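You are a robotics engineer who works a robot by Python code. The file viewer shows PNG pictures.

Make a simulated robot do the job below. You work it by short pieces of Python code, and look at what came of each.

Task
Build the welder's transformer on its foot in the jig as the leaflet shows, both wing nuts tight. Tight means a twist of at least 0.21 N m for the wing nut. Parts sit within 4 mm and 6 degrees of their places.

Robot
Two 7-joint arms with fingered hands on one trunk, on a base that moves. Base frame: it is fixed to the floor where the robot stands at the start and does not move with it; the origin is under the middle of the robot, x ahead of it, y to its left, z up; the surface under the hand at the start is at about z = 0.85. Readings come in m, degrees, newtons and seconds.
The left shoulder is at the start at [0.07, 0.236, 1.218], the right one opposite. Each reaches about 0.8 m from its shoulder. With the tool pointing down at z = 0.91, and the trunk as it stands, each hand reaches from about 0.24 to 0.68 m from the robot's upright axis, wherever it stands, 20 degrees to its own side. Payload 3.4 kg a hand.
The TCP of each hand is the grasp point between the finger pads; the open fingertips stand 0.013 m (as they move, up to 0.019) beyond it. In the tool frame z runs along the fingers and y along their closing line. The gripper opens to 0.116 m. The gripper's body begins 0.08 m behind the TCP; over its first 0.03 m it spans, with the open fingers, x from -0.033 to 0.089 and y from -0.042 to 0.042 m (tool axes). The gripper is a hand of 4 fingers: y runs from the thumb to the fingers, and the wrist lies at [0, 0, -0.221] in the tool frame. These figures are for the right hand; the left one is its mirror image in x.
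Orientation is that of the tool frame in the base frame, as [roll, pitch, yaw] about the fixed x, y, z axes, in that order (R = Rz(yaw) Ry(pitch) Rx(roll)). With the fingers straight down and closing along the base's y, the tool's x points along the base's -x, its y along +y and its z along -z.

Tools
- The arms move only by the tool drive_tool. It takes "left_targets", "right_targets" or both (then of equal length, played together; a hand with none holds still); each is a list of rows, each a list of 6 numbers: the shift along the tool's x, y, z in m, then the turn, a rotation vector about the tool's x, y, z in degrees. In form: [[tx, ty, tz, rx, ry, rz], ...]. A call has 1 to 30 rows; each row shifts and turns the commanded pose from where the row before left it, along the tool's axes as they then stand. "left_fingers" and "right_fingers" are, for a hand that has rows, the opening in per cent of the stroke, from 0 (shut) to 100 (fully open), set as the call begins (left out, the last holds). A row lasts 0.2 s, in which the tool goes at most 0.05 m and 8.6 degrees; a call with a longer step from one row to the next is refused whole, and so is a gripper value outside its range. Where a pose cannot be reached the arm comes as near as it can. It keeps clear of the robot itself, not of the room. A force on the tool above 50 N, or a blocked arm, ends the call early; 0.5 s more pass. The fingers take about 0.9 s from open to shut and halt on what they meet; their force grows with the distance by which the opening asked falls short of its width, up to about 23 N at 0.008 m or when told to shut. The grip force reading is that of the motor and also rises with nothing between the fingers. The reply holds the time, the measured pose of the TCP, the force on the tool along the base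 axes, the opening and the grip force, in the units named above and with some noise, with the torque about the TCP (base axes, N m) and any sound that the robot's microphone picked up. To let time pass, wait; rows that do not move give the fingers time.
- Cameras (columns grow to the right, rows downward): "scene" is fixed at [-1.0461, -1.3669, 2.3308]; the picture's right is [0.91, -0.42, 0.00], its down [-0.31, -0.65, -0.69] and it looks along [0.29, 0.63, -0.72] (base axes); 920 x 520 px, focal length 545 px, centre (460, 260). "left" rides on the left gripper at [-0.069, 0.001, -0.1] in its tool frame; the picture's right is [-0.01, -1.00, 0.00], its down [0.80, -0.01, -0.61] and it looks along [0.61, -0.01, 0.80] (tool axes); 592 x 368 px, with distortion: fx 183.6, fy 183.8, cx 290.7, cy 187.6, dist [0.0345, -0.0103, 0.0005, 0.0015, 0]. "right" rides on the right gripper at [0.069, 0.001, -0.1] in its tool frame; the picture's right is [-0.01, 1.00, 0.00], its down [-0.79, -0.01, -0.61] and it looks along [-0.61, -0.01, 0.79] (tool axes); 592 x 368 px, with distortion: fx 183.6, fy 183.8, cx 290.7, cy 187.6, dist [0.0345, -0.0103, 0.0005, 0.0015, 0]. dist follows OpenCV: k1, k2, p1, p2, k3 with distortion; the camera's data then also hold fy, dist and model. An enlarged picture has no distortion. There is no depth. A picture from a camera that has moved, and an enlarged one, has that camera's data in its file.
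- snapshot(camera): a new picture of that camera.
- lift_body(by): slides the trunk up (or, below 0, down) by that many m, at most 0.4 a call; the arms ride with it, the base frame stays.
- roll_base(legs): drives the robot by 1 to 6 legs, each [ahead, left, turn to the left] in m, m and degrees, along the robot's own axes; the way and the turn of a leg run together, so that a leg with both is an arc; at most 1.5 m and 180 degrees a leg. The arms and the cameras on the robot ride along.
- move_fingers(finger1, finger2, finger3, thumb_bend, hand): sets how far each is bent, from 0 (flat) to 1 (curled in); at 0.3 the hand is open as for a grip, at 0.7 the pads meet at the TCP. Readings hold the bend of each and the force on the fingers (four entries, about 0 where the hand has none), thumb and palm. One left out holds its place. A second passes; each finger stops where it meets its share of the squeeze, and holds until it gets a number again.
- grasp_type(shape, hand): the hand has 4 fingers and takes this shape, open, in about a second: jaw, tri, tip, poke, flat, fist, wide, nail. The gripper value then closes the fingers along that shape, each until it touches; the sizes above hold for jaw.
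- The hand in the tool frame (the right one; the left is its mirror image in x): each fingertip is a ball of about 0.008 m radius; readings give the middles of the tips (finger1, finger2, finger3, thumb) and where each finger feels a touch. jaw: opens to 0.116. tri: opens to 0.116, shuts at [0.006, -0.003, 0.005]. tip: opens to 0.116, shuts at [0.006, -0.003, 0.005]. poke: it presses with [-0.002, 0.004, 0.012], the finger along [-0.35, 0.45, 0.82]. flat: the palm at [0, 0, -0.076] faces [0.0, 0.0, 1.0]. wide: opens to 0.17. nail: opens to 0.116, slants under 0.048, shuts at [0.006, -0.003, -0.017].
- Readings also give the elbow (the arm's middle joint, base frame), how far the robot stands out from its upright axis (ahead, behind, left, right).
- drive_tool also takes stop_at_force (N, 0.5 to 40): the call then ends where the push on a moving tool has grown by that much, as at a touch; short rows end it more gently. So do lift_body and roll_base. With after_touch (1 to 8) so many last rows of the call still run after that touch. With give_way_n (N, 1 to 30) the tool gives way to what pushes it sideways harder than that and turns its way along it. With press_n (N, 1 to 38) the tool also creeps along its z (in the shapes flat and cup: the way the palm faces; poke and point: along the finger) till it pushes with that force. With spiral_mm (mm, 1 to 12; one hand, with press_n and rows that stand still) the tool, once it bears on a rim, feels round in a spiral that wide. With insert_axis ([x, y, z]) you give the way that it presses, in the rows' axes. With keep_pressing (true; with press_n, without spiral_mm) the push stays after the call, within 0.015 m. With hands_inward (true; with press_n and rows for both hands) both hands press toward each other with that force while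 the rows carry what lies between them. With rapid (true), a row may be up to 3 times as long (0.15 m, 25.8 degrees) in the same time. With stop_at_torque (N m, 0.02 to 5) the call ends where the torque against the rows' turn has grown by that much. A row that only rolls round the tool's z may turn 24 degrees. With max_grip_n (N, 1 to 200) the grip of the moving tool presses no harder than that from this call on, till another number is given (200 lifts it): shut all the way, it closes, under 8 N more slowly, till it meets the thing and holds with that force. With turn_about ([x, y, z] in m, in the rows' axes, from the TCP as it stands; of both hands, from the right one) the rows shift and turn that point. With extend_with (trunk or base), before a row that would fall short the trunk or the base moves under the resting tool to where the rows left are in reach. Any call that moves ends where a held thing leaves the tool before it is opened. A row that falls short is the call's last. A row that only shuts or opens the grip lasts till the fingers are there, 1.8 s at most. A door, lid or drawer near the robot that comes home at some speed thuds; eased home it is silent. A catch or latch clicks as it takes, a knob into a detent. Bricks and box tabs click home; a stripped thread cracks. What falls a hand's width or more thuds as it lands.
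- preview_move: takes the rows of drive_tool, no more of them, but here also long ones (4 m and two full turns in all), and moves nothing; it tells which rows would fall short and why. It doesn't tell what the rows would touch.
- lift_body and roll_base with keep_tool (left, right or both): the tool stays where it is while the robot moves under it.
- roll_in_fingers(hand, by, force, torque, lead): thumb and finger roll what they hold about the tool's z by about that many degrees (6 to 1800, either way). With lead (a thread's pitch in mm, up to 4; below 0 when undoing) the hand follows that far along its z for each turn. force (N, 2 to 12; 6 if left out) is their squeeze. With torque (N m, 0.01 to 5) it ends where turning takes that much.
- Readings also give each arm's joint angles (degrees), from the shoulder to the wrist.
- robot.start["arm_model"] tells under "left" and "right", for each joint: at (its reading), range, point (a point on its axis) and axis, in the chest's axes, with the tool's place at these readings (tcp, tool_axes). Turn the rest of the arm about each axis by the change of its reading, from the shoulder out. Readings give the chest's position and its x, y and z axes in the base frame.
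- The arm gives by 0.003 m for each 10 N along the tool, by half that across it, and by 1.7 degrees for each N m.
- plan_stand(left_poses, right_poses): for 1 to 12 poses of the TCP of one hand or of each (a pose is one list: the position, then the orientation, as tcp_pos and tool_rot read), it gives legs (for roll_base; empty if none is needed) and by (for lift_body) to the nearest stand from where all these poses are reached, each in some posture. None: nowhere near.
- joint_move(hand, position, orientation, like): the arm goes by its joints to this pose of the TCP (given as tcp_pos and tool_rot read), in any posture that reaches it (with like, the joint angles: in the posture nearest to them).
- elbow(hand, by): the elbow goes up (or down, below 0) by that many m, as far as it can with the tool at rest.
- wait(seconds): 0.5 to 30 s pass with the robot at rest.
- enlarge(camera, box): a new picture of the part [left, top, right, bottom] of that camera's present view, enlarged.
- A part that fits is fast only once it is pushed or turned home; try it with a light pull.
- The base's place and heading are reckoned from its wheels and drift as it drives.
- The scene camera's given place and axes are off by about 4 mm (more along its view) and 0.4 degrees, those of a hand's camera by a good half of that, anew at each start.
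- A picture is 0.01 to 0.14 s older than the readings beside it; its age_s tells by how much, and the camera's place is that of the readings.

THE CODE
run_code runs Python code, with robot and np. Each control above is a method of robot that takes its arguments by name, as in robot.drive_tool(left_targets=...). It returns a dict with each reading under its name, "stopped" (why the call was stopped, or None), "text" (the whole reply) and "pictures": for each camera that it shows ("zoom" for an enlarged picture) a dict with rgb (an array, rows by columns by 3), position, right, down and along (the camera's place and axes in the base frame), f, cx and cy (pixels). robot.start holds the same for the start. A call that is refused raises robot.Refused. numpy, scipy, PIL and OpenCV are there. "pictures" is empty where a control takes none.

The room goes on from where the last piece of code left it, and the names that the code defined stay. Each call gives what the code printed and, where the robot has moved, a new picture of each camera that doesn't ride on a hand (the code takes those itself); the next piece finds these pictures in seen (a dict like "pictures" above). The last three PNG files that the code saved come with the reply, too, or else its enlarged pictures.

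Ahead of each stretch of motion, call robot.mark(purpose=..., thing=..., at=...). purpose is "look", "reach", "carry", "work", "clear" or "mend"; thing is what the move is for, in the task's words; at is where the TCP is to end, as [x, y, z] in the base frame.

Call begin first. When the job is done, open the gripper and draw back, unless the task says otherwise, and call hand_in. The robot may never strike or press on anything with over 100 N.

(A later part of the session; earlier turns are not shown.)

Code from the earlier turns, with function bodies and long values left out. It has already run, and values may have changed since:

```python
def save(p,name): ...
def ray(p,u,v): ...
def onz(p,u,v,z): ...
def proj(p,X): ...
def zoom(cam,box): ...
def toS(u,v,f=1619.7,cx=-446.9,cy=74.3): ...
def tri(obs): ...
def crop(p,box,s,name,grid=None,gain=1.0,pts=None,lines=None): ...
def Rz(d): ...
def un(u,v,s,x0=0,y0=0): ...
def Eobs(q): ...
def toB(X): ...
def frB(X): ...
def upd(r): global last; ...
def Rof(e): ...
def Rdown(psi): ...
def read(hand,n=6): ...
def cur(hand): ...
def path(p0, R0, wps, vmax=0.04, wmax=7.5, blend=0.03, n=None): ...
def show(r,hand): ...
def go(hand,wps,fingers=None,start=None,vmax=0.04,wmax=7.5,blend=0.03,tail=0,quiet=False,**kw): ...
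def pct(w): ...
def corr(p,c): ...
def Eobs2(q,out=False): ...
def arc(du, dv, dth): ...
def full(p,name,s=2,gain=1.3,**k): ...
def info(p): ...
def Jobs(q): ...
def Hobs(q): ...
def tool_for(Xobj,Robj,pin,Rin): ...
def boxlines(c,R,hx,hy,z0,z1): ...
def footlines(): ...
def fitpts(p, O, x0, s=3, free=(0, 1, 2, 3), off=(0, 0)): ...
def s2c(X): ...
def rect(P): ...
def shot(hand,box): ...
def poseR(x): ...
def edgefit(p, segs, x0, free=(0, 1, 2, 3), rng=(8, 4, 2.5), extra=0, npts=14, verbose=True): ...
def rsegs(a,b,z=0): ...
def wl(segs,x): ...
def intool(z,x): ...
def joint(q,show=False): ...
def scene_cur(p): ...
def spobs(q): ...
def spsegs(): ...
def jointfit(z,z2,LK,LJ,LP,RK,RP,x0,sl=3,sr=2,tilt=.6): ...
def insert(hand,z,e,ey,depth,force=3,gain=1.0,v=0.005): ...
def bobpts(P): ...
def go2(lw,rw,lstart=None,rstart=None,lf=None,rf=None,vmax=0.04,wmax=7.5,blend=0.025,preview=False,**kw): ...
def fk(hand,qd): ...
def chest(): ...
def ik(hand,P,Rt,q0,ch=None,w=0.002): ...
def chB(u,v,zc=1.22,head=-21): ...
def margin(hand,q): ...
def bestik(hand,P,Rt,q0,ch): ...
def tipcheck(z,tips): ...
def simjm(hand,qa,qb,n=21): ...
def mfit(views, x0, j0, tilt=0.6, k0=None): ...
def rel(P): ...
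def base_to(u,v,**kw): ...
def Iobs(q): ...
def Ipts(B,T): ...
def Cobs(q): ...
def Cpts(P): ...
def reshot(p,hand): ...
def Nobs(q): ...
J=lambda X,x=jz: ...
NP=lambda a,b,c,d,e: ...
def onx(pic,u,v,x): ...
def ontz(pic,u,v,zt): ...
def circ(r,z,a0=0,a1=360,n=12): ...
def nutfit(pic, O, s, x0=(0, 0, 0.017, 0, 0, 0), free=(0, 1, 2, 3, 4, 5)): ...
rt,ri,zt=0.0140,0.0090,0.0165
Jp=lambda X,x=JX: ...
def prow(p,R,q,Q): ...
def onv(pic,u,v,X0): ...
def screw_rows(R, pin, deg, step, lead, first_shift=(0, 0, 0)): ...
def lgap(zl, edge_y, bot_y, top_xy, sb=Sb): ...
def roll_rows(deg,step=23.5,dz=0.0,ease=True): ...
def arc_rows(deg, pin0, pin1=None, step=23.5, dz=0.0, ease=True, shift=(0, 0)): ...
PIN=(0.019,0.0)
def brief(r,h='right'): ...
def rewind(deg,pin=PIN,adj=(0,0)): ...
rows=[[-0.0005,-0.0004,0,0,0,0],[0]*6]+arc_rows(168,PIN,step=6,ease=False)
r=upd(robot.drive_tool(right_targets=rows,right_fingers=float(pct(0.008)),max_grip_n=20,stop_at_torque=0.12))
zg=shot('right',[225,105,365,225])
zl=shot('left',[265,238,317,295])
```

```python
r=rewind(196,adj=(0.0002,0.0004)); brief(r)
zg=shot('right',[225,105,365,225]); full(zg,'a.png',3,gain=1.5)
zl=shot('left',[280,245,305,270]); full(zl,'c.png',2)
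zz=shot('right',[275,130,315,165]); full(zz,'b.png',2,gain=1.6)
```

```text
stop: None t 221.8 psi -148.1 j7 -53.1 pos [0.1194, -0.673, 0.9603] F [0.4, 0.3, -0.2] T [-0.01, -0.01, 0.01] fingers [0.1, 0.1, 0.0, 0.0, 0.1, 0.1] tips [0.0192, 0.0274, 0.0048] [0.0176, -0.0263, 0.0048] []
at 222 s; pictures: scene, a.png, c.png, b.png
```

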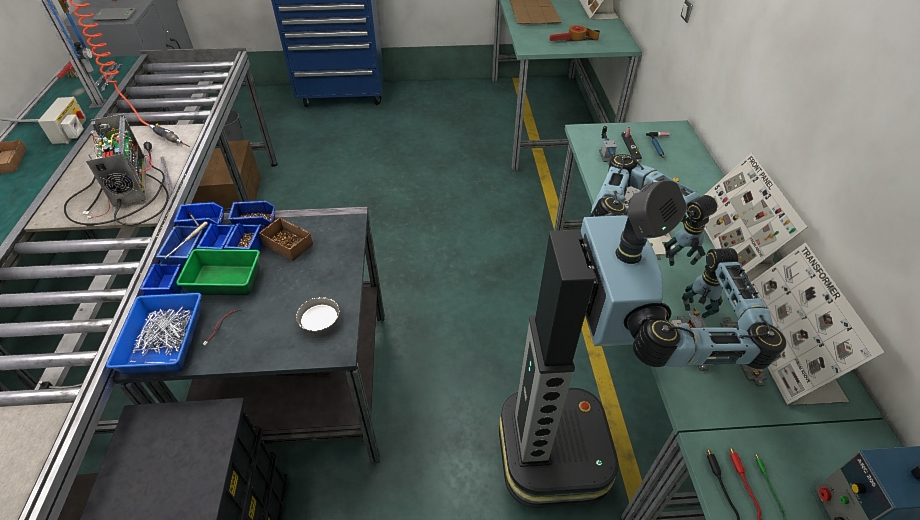

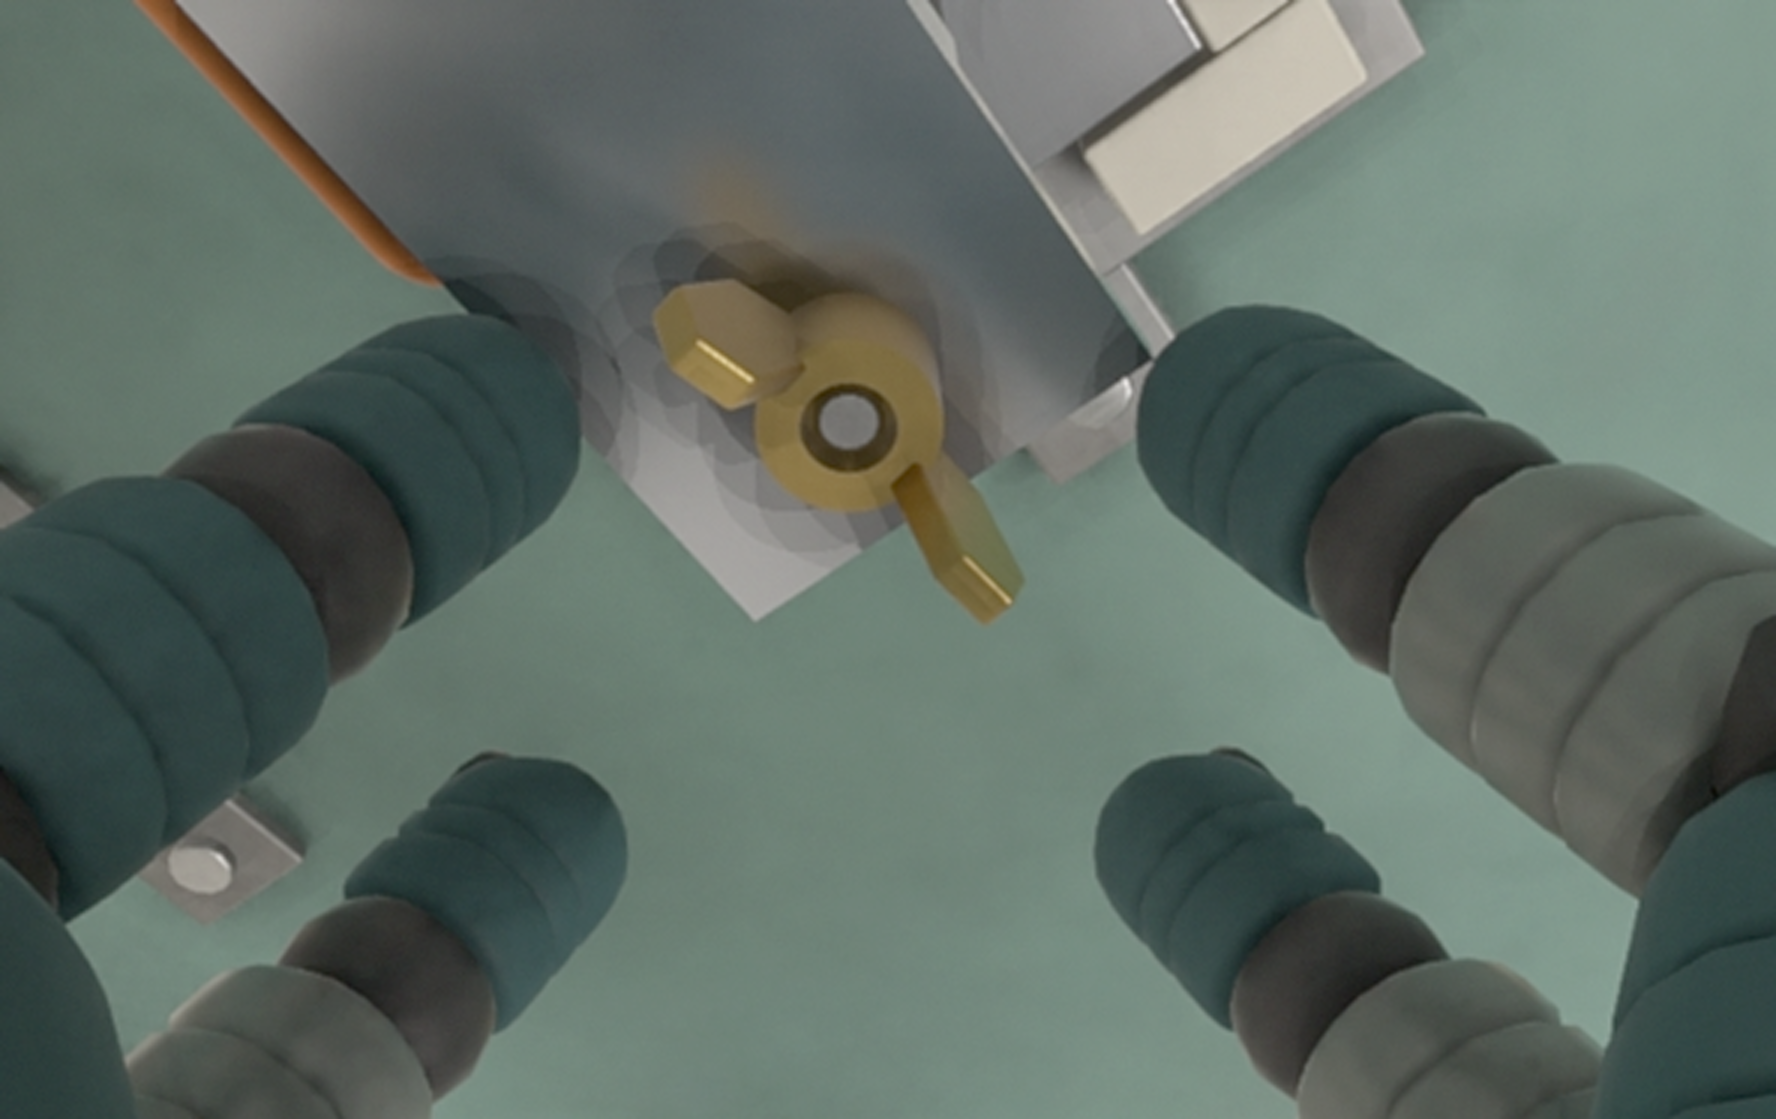

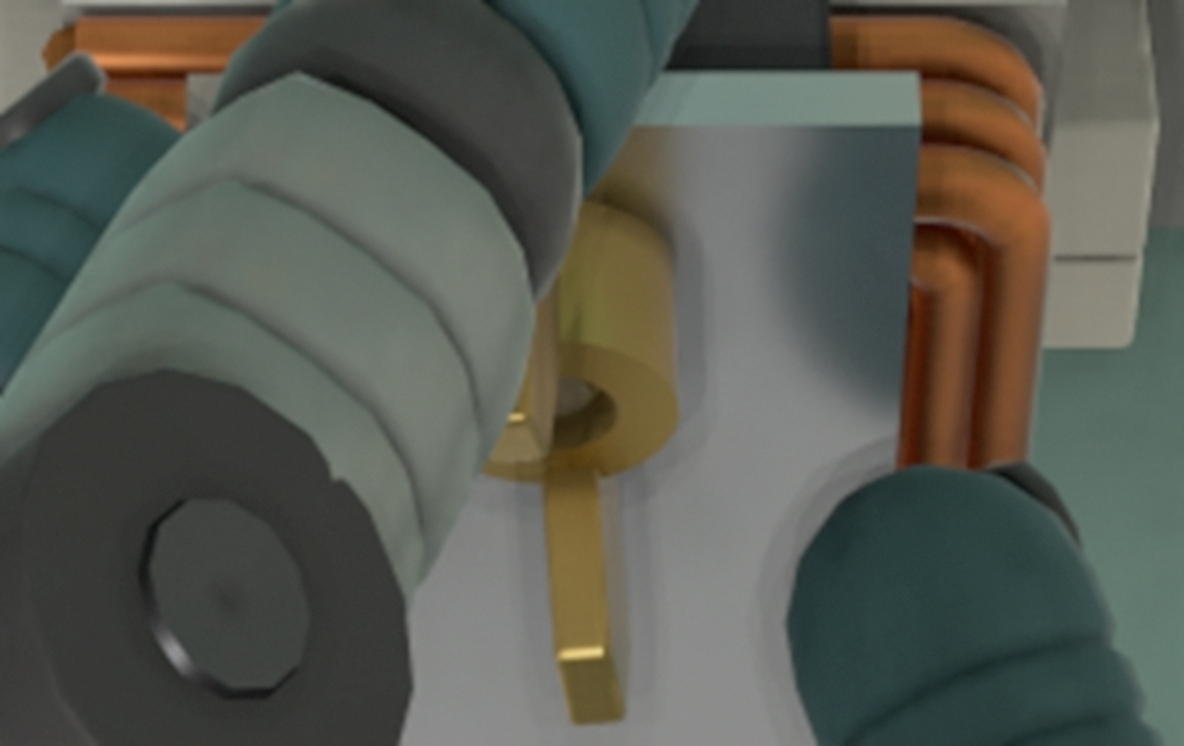

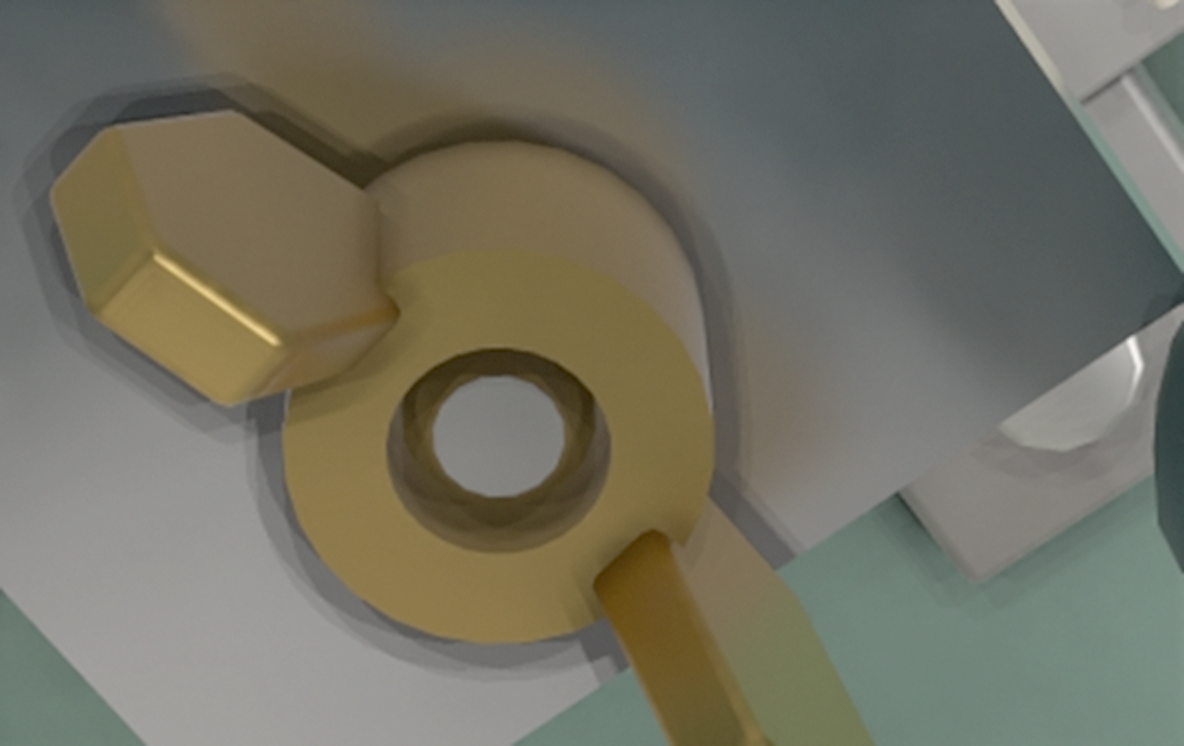

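```python
rows=[[-0.0004,-0.0004,0,0,0,0],[0]*6]+arc_rows(182,PIN,step=6.5,ease=False)
r=upd(robot.drive_tool(right_targets=rows,right_fingers=float(pct(0.009)),stop_at_torque=0.10)); brief(r); print(r['right_touch'] if 'right_touch' in r else None)
zg=shot('right',[225,105,365,225]); full(zg,'a.png',3,gain=1.5)
zl=shot('left',[265,238,317,295]); full(zl,'c.png',3)
```

```text
stop: None t 228.9 psi 30.0 j7 131.2 pos [0.0885, -0.6951, 0.9617] F [3.4, -0.1, 2.7] T [0.0, -0.11, 0.01] fingers [12.9, 0.0, 0.0, 0.0, 9.0, 0.0] tips [0.0193, 0.0066, 0.0031] [0.0189, -0.0079, 0.0032] []
[[0.0126, 0.0061, 0.005], None, None, [0.0231, -0.0071, 0.0031]]
at 229 s; pictures: scene, a.png, c.png
```

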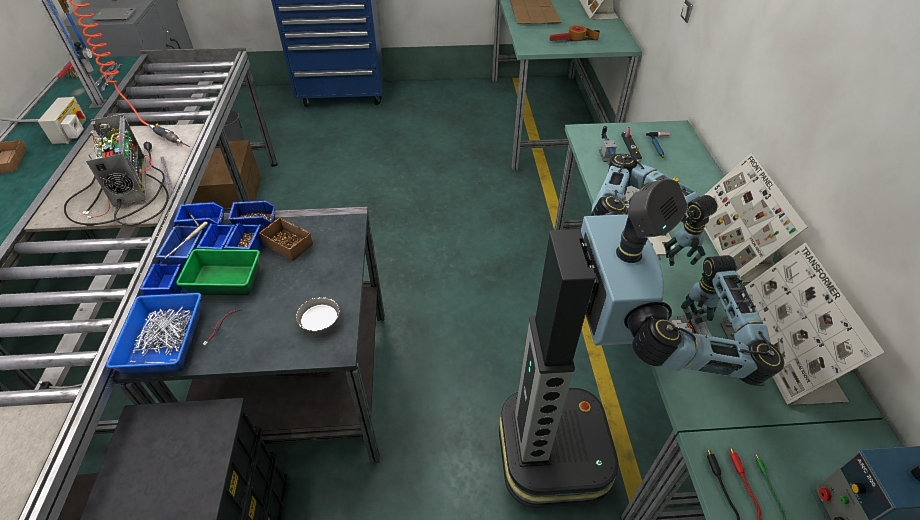

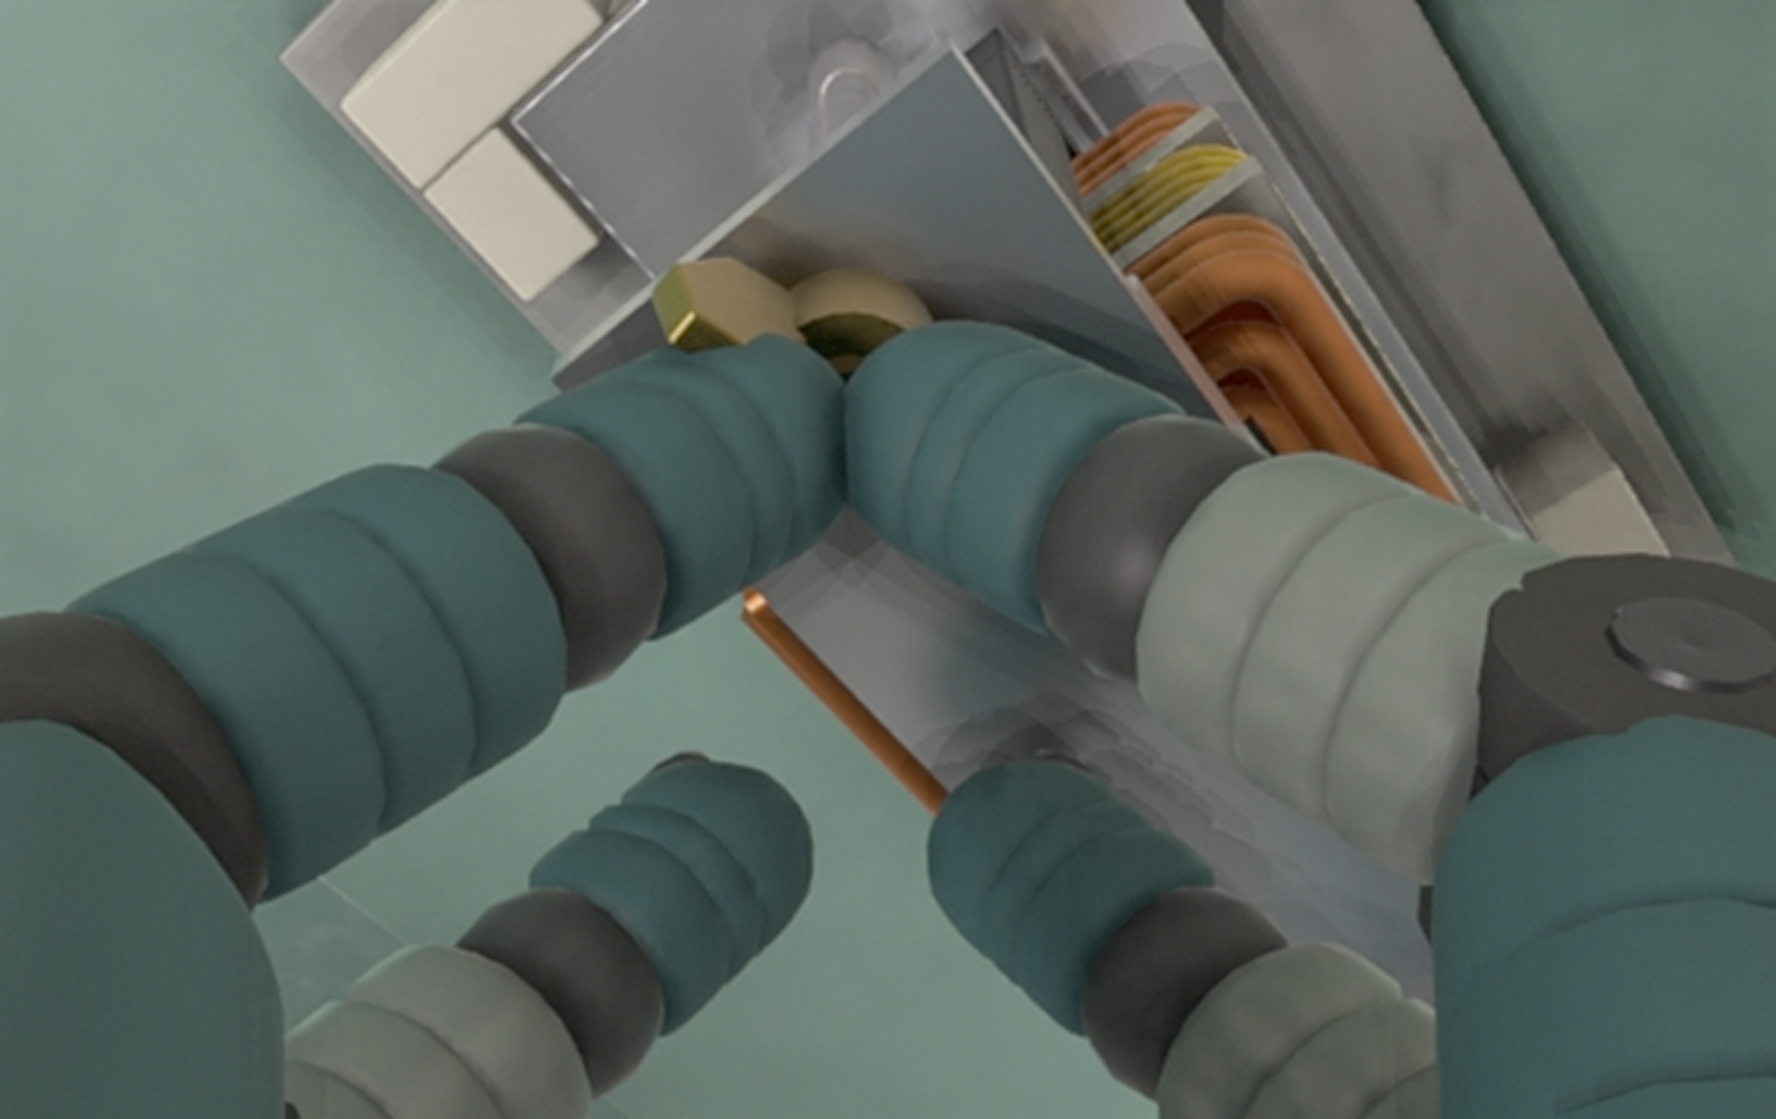

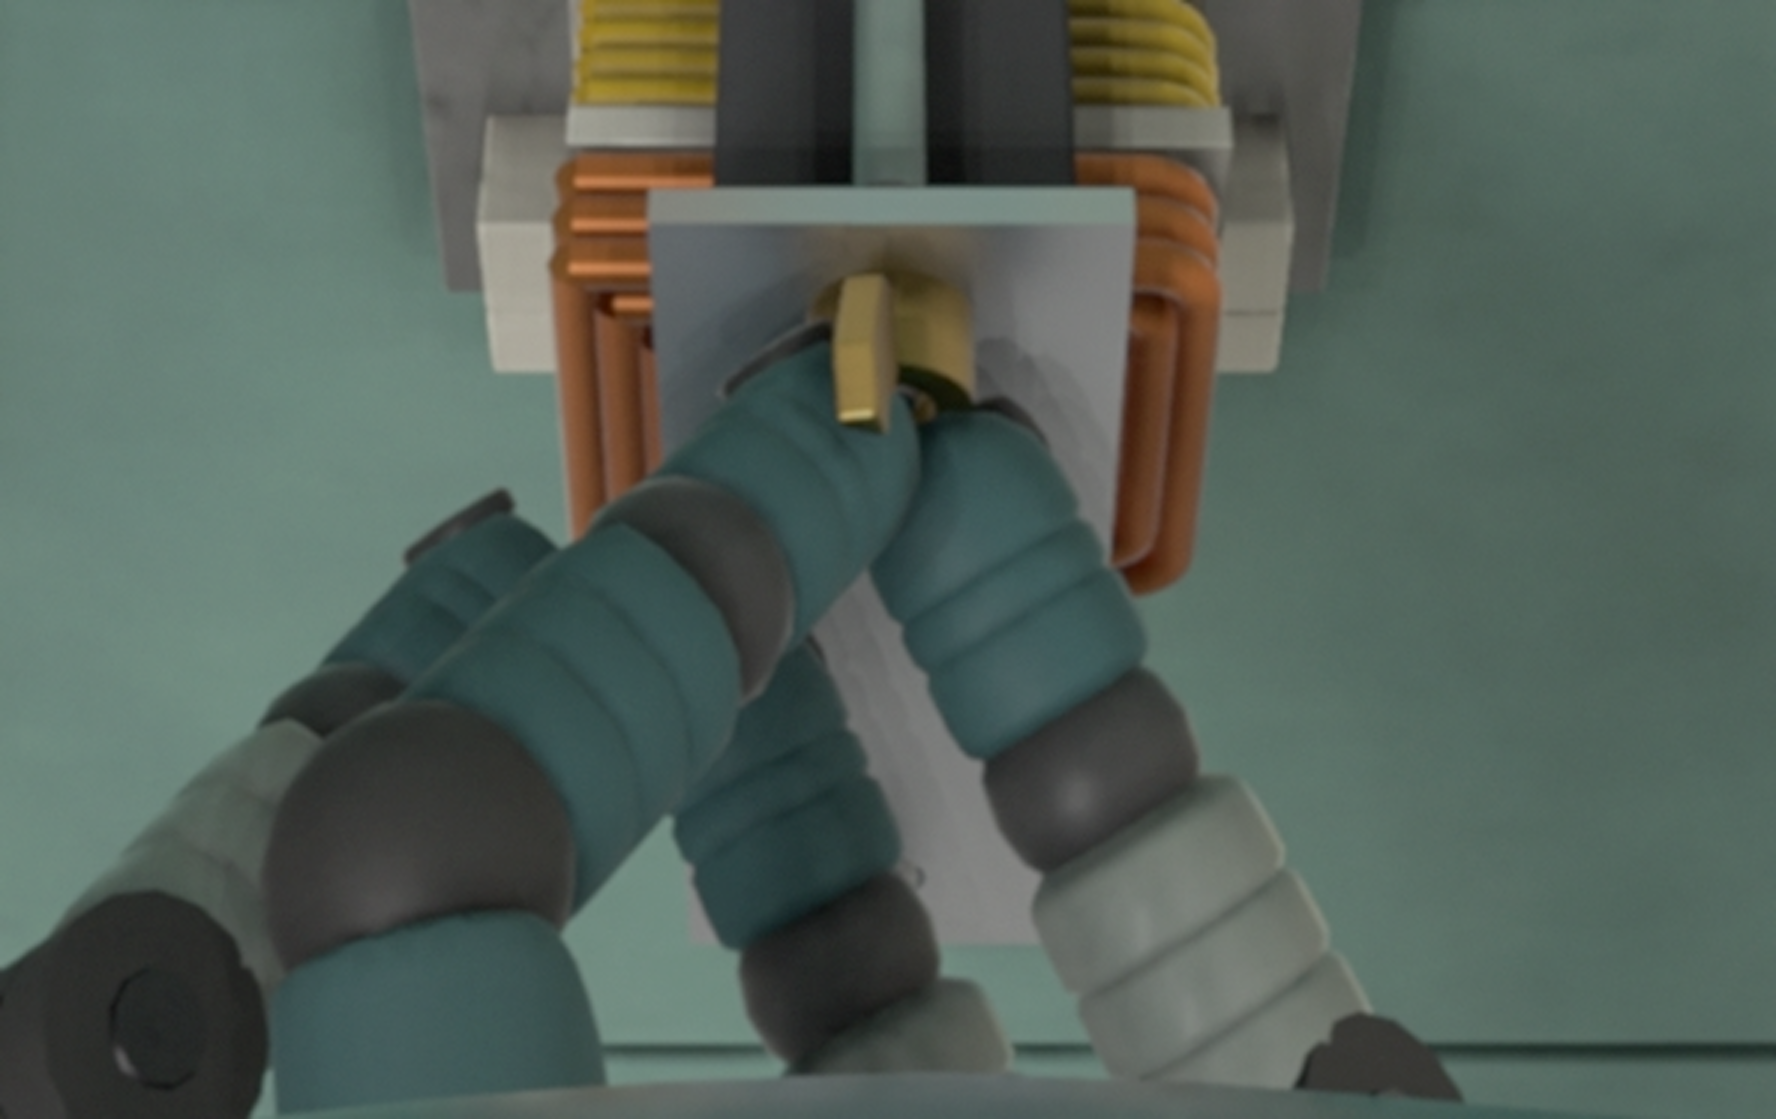

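```python
r=rewind(188,adj=(0.0,0.0)); brief(r)
zg=shot('right',[225,105,365,225]); full(zg,'a.png',3,gain=1.5)
zl=shot('left',[265,238,317,295]); full(zl,'c.png',3)
zz=shot('right',[275,130,315,165]); full(zz,'b.png',2,gain=1.6)
```

```text
stop: None t 233.0 psi -141.9 j7 -59.2 pos [0.1204, -0.6729, 0.961] F [0.3, 0.4, 0.2] T [0.0, -0.02, -0.01] fingers [0.0, 0.1, 0.0, 0.0, 0.0, 0.0] tips [0.0189, 0.027, 0.0051] [0.0191, -0.0268, 0.0052] []
at 233 s; pictures: scene, a.png, c.png, b.png
```

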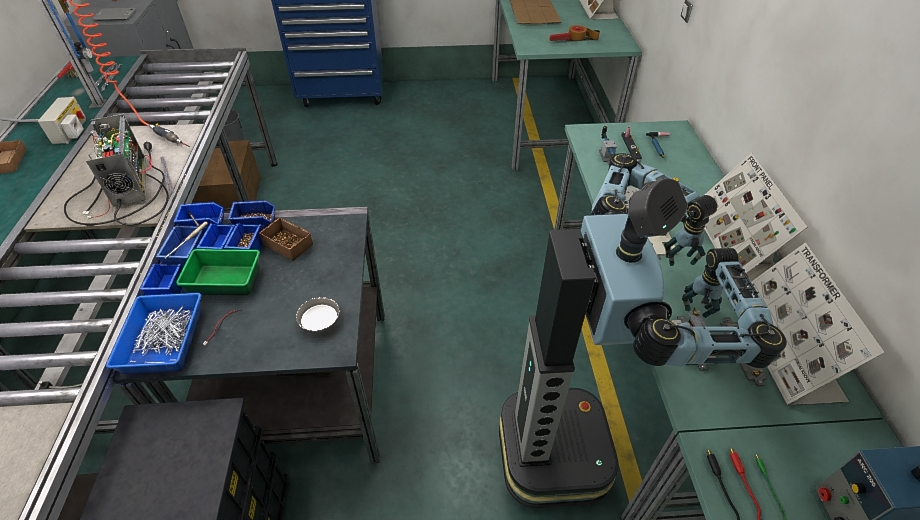

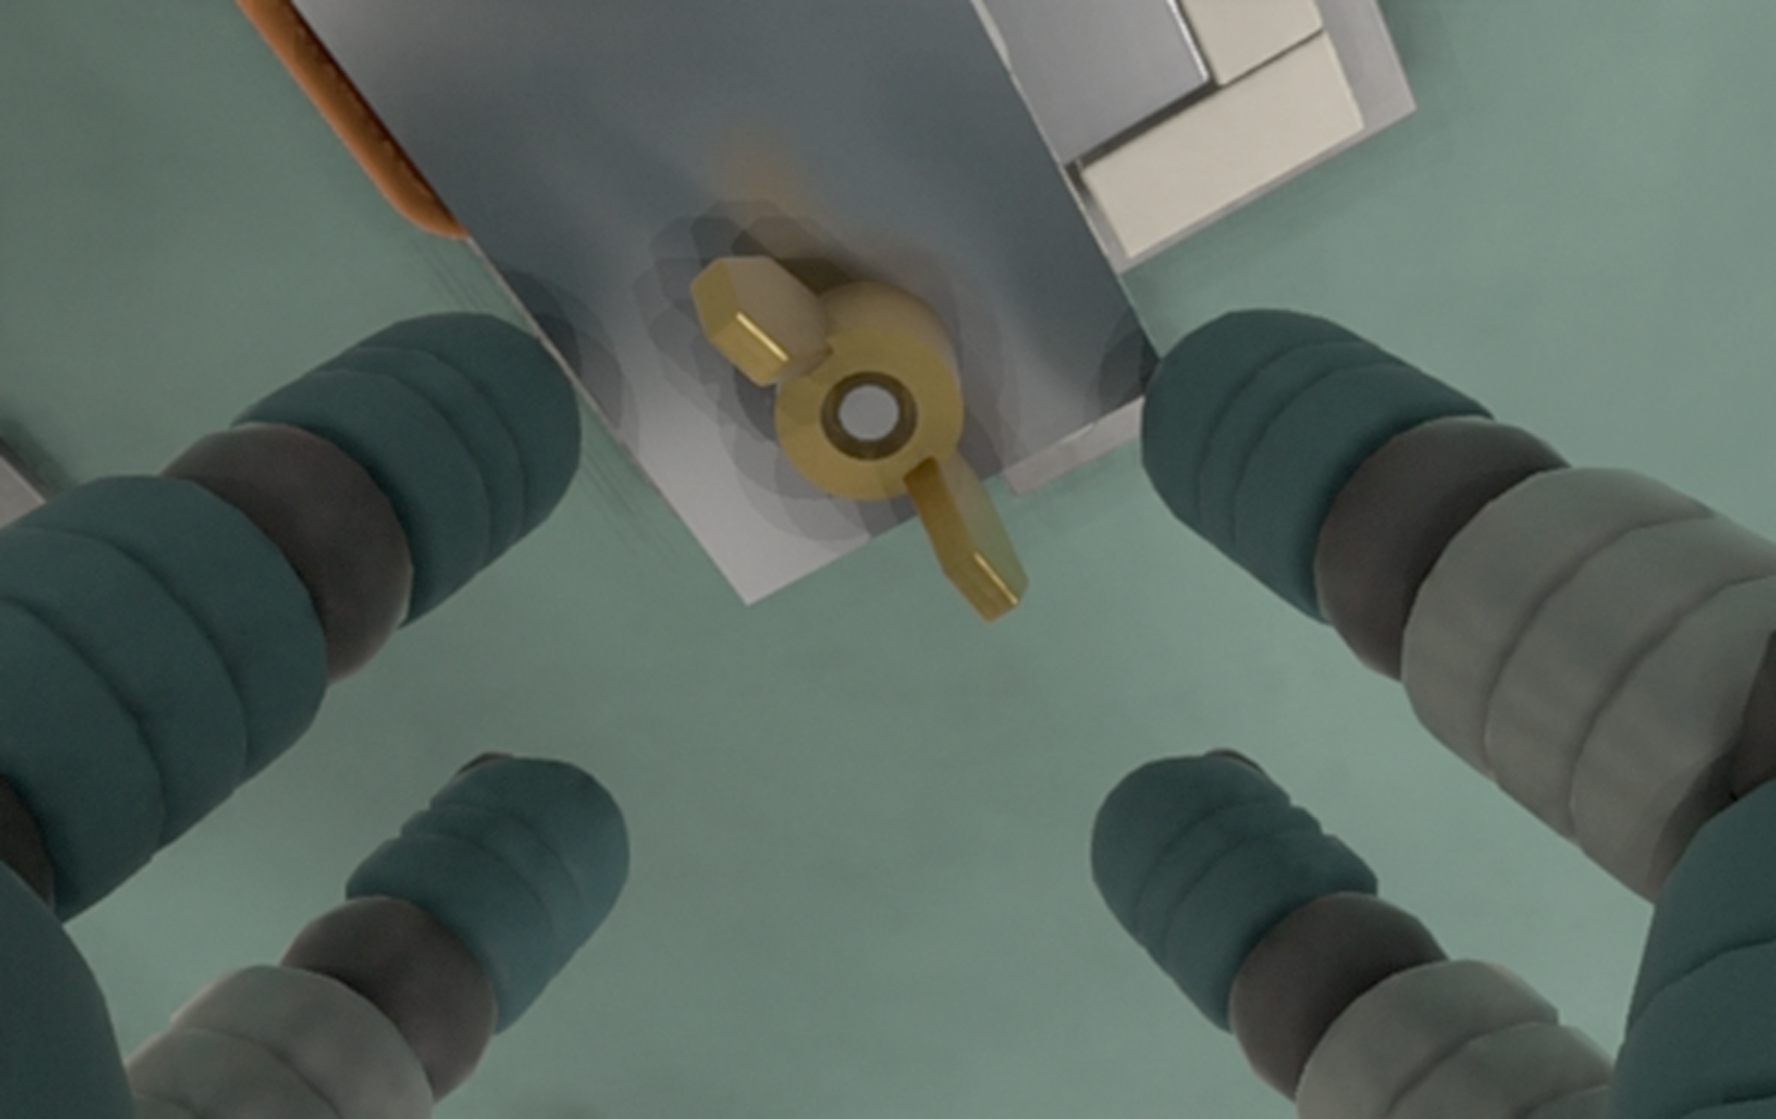

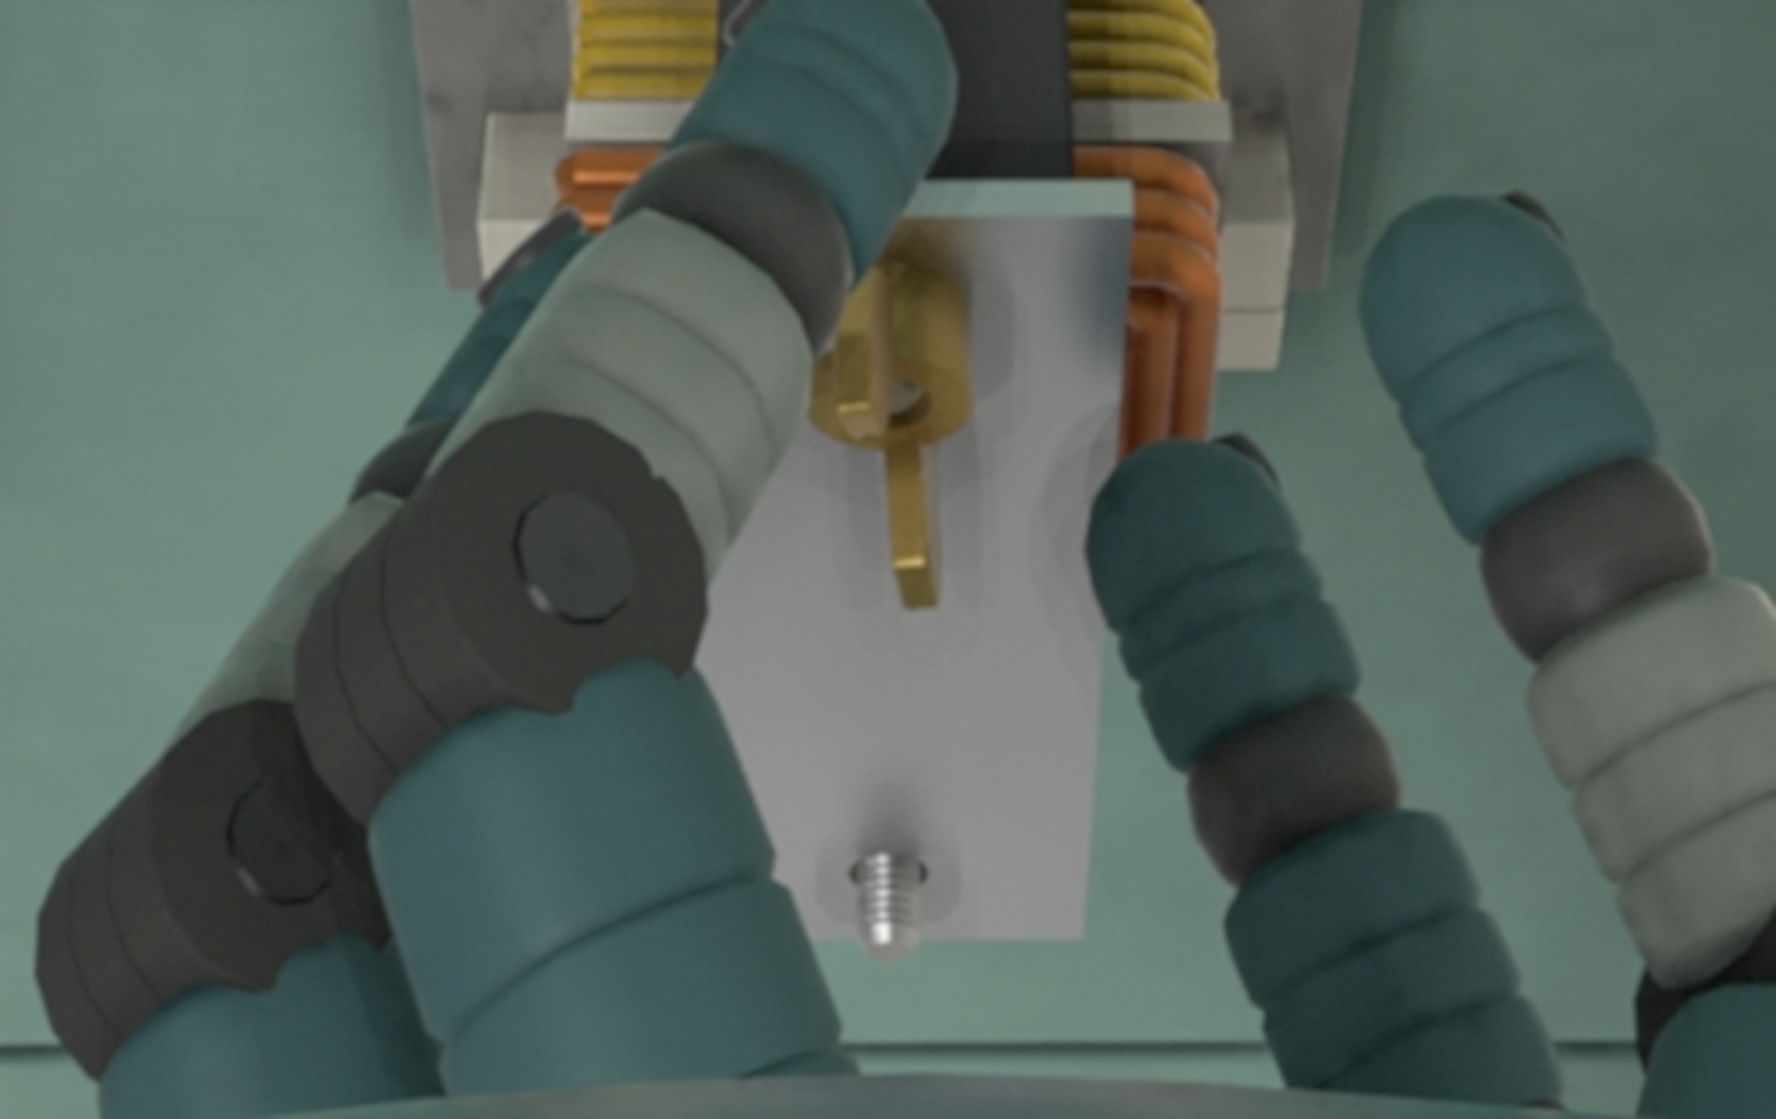

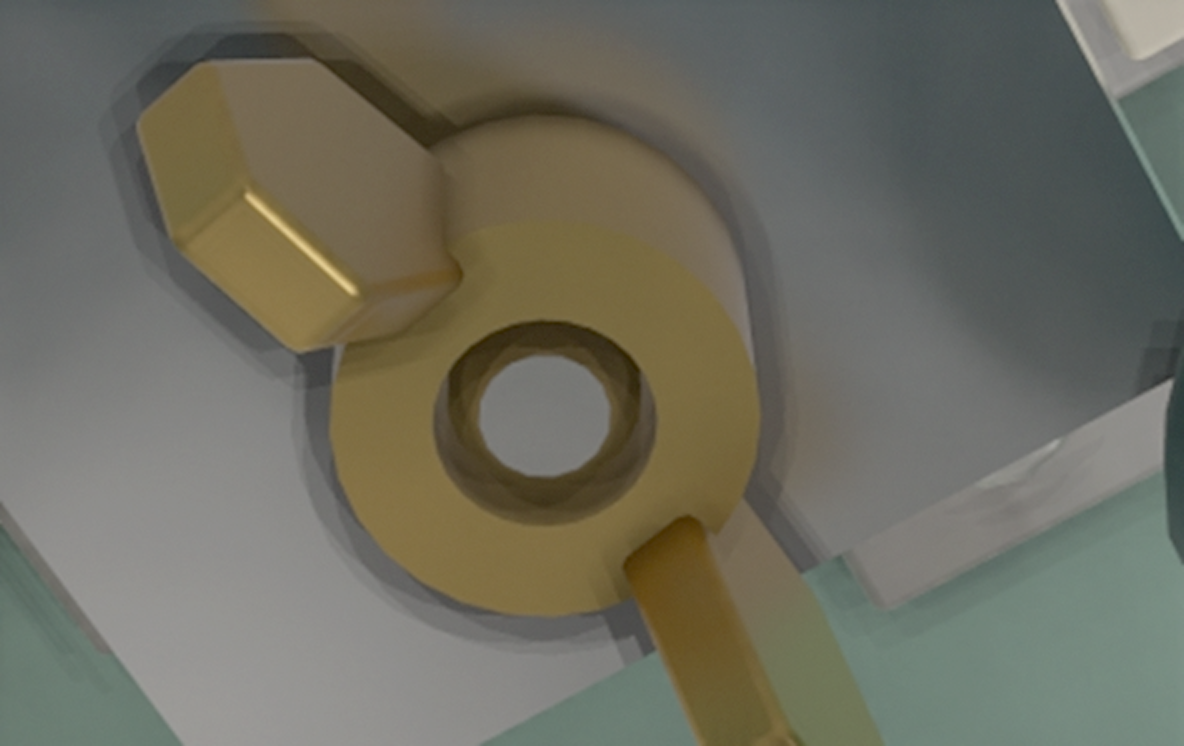

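```python
def tq(r,pin=PIN):
    R=Rof(r['right_tool_rot']);F=np.array(r.get('right_mean force',r['right_wrist_force']));T=np.array(r['right_wrist_torque'])
    return float((T-np.cross(R@np.array([pin[0],pin[1],0.005]),F))[2])
r=upd(robot.drive_tool(right_targets=[[0.0002,0.0007,0.0012,0,0,0]],right_fingers=float(pct(0.014))))
r=upd(robot.move_fingers(finger1=0.672,thumb_bend=0.672,hand='right')); brief(r)
r=upd(robot.drive_tool(right_targets=arc_rows(150,PIN,step=5,ease=False),stop_at_torque=0.10)); brief(r); print(r.get('right_touch'),'torque about stud',tq(r))
zg=shot('right',[225,105,365,225]); full(zg,'a.png',3,gain=1.5)
zl=shot('left',[265,238,317,295]); full(zl,'c.png',3)
```

```text
stop: None t 235.2 psi -141.9 j7 -59.0 pos [0.1181, -0.6728, 0.9592] F [0.1, -0.93, 0.57] T [-0.03, 0.03, 0.02] fingers [2.8, 0.1, 0.0, 0.0, 3.5, 0.1] tips [0.0187, 0.0115, 0.0056] [0.02, -0.0124, 0.0049] []
stop: stopped in row 29 (right hand): the torque grew by the amount asked; the commanded pose is now the measured one t 241.5 psi 80.5 j7 78.6 pos [0.0995, -0.7027, 0.9581] F [2.0, 1.8, 0.3] T [0.0, -0.03, 0.04] fingers [6.2, 0.0, 0.1, 0.0, 3.3, 0.0] tips [0.0188, 0.0143, 0.0058] [0.019, -0.0108, 0.0038] []
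[[0.0157, 0.0113, 0.0042], None, None, [0.0235, -0.0069, 0.0045]] torque about stud 0.07188554377424206
at 241 s; pictures: scene, a.png, c.png
```

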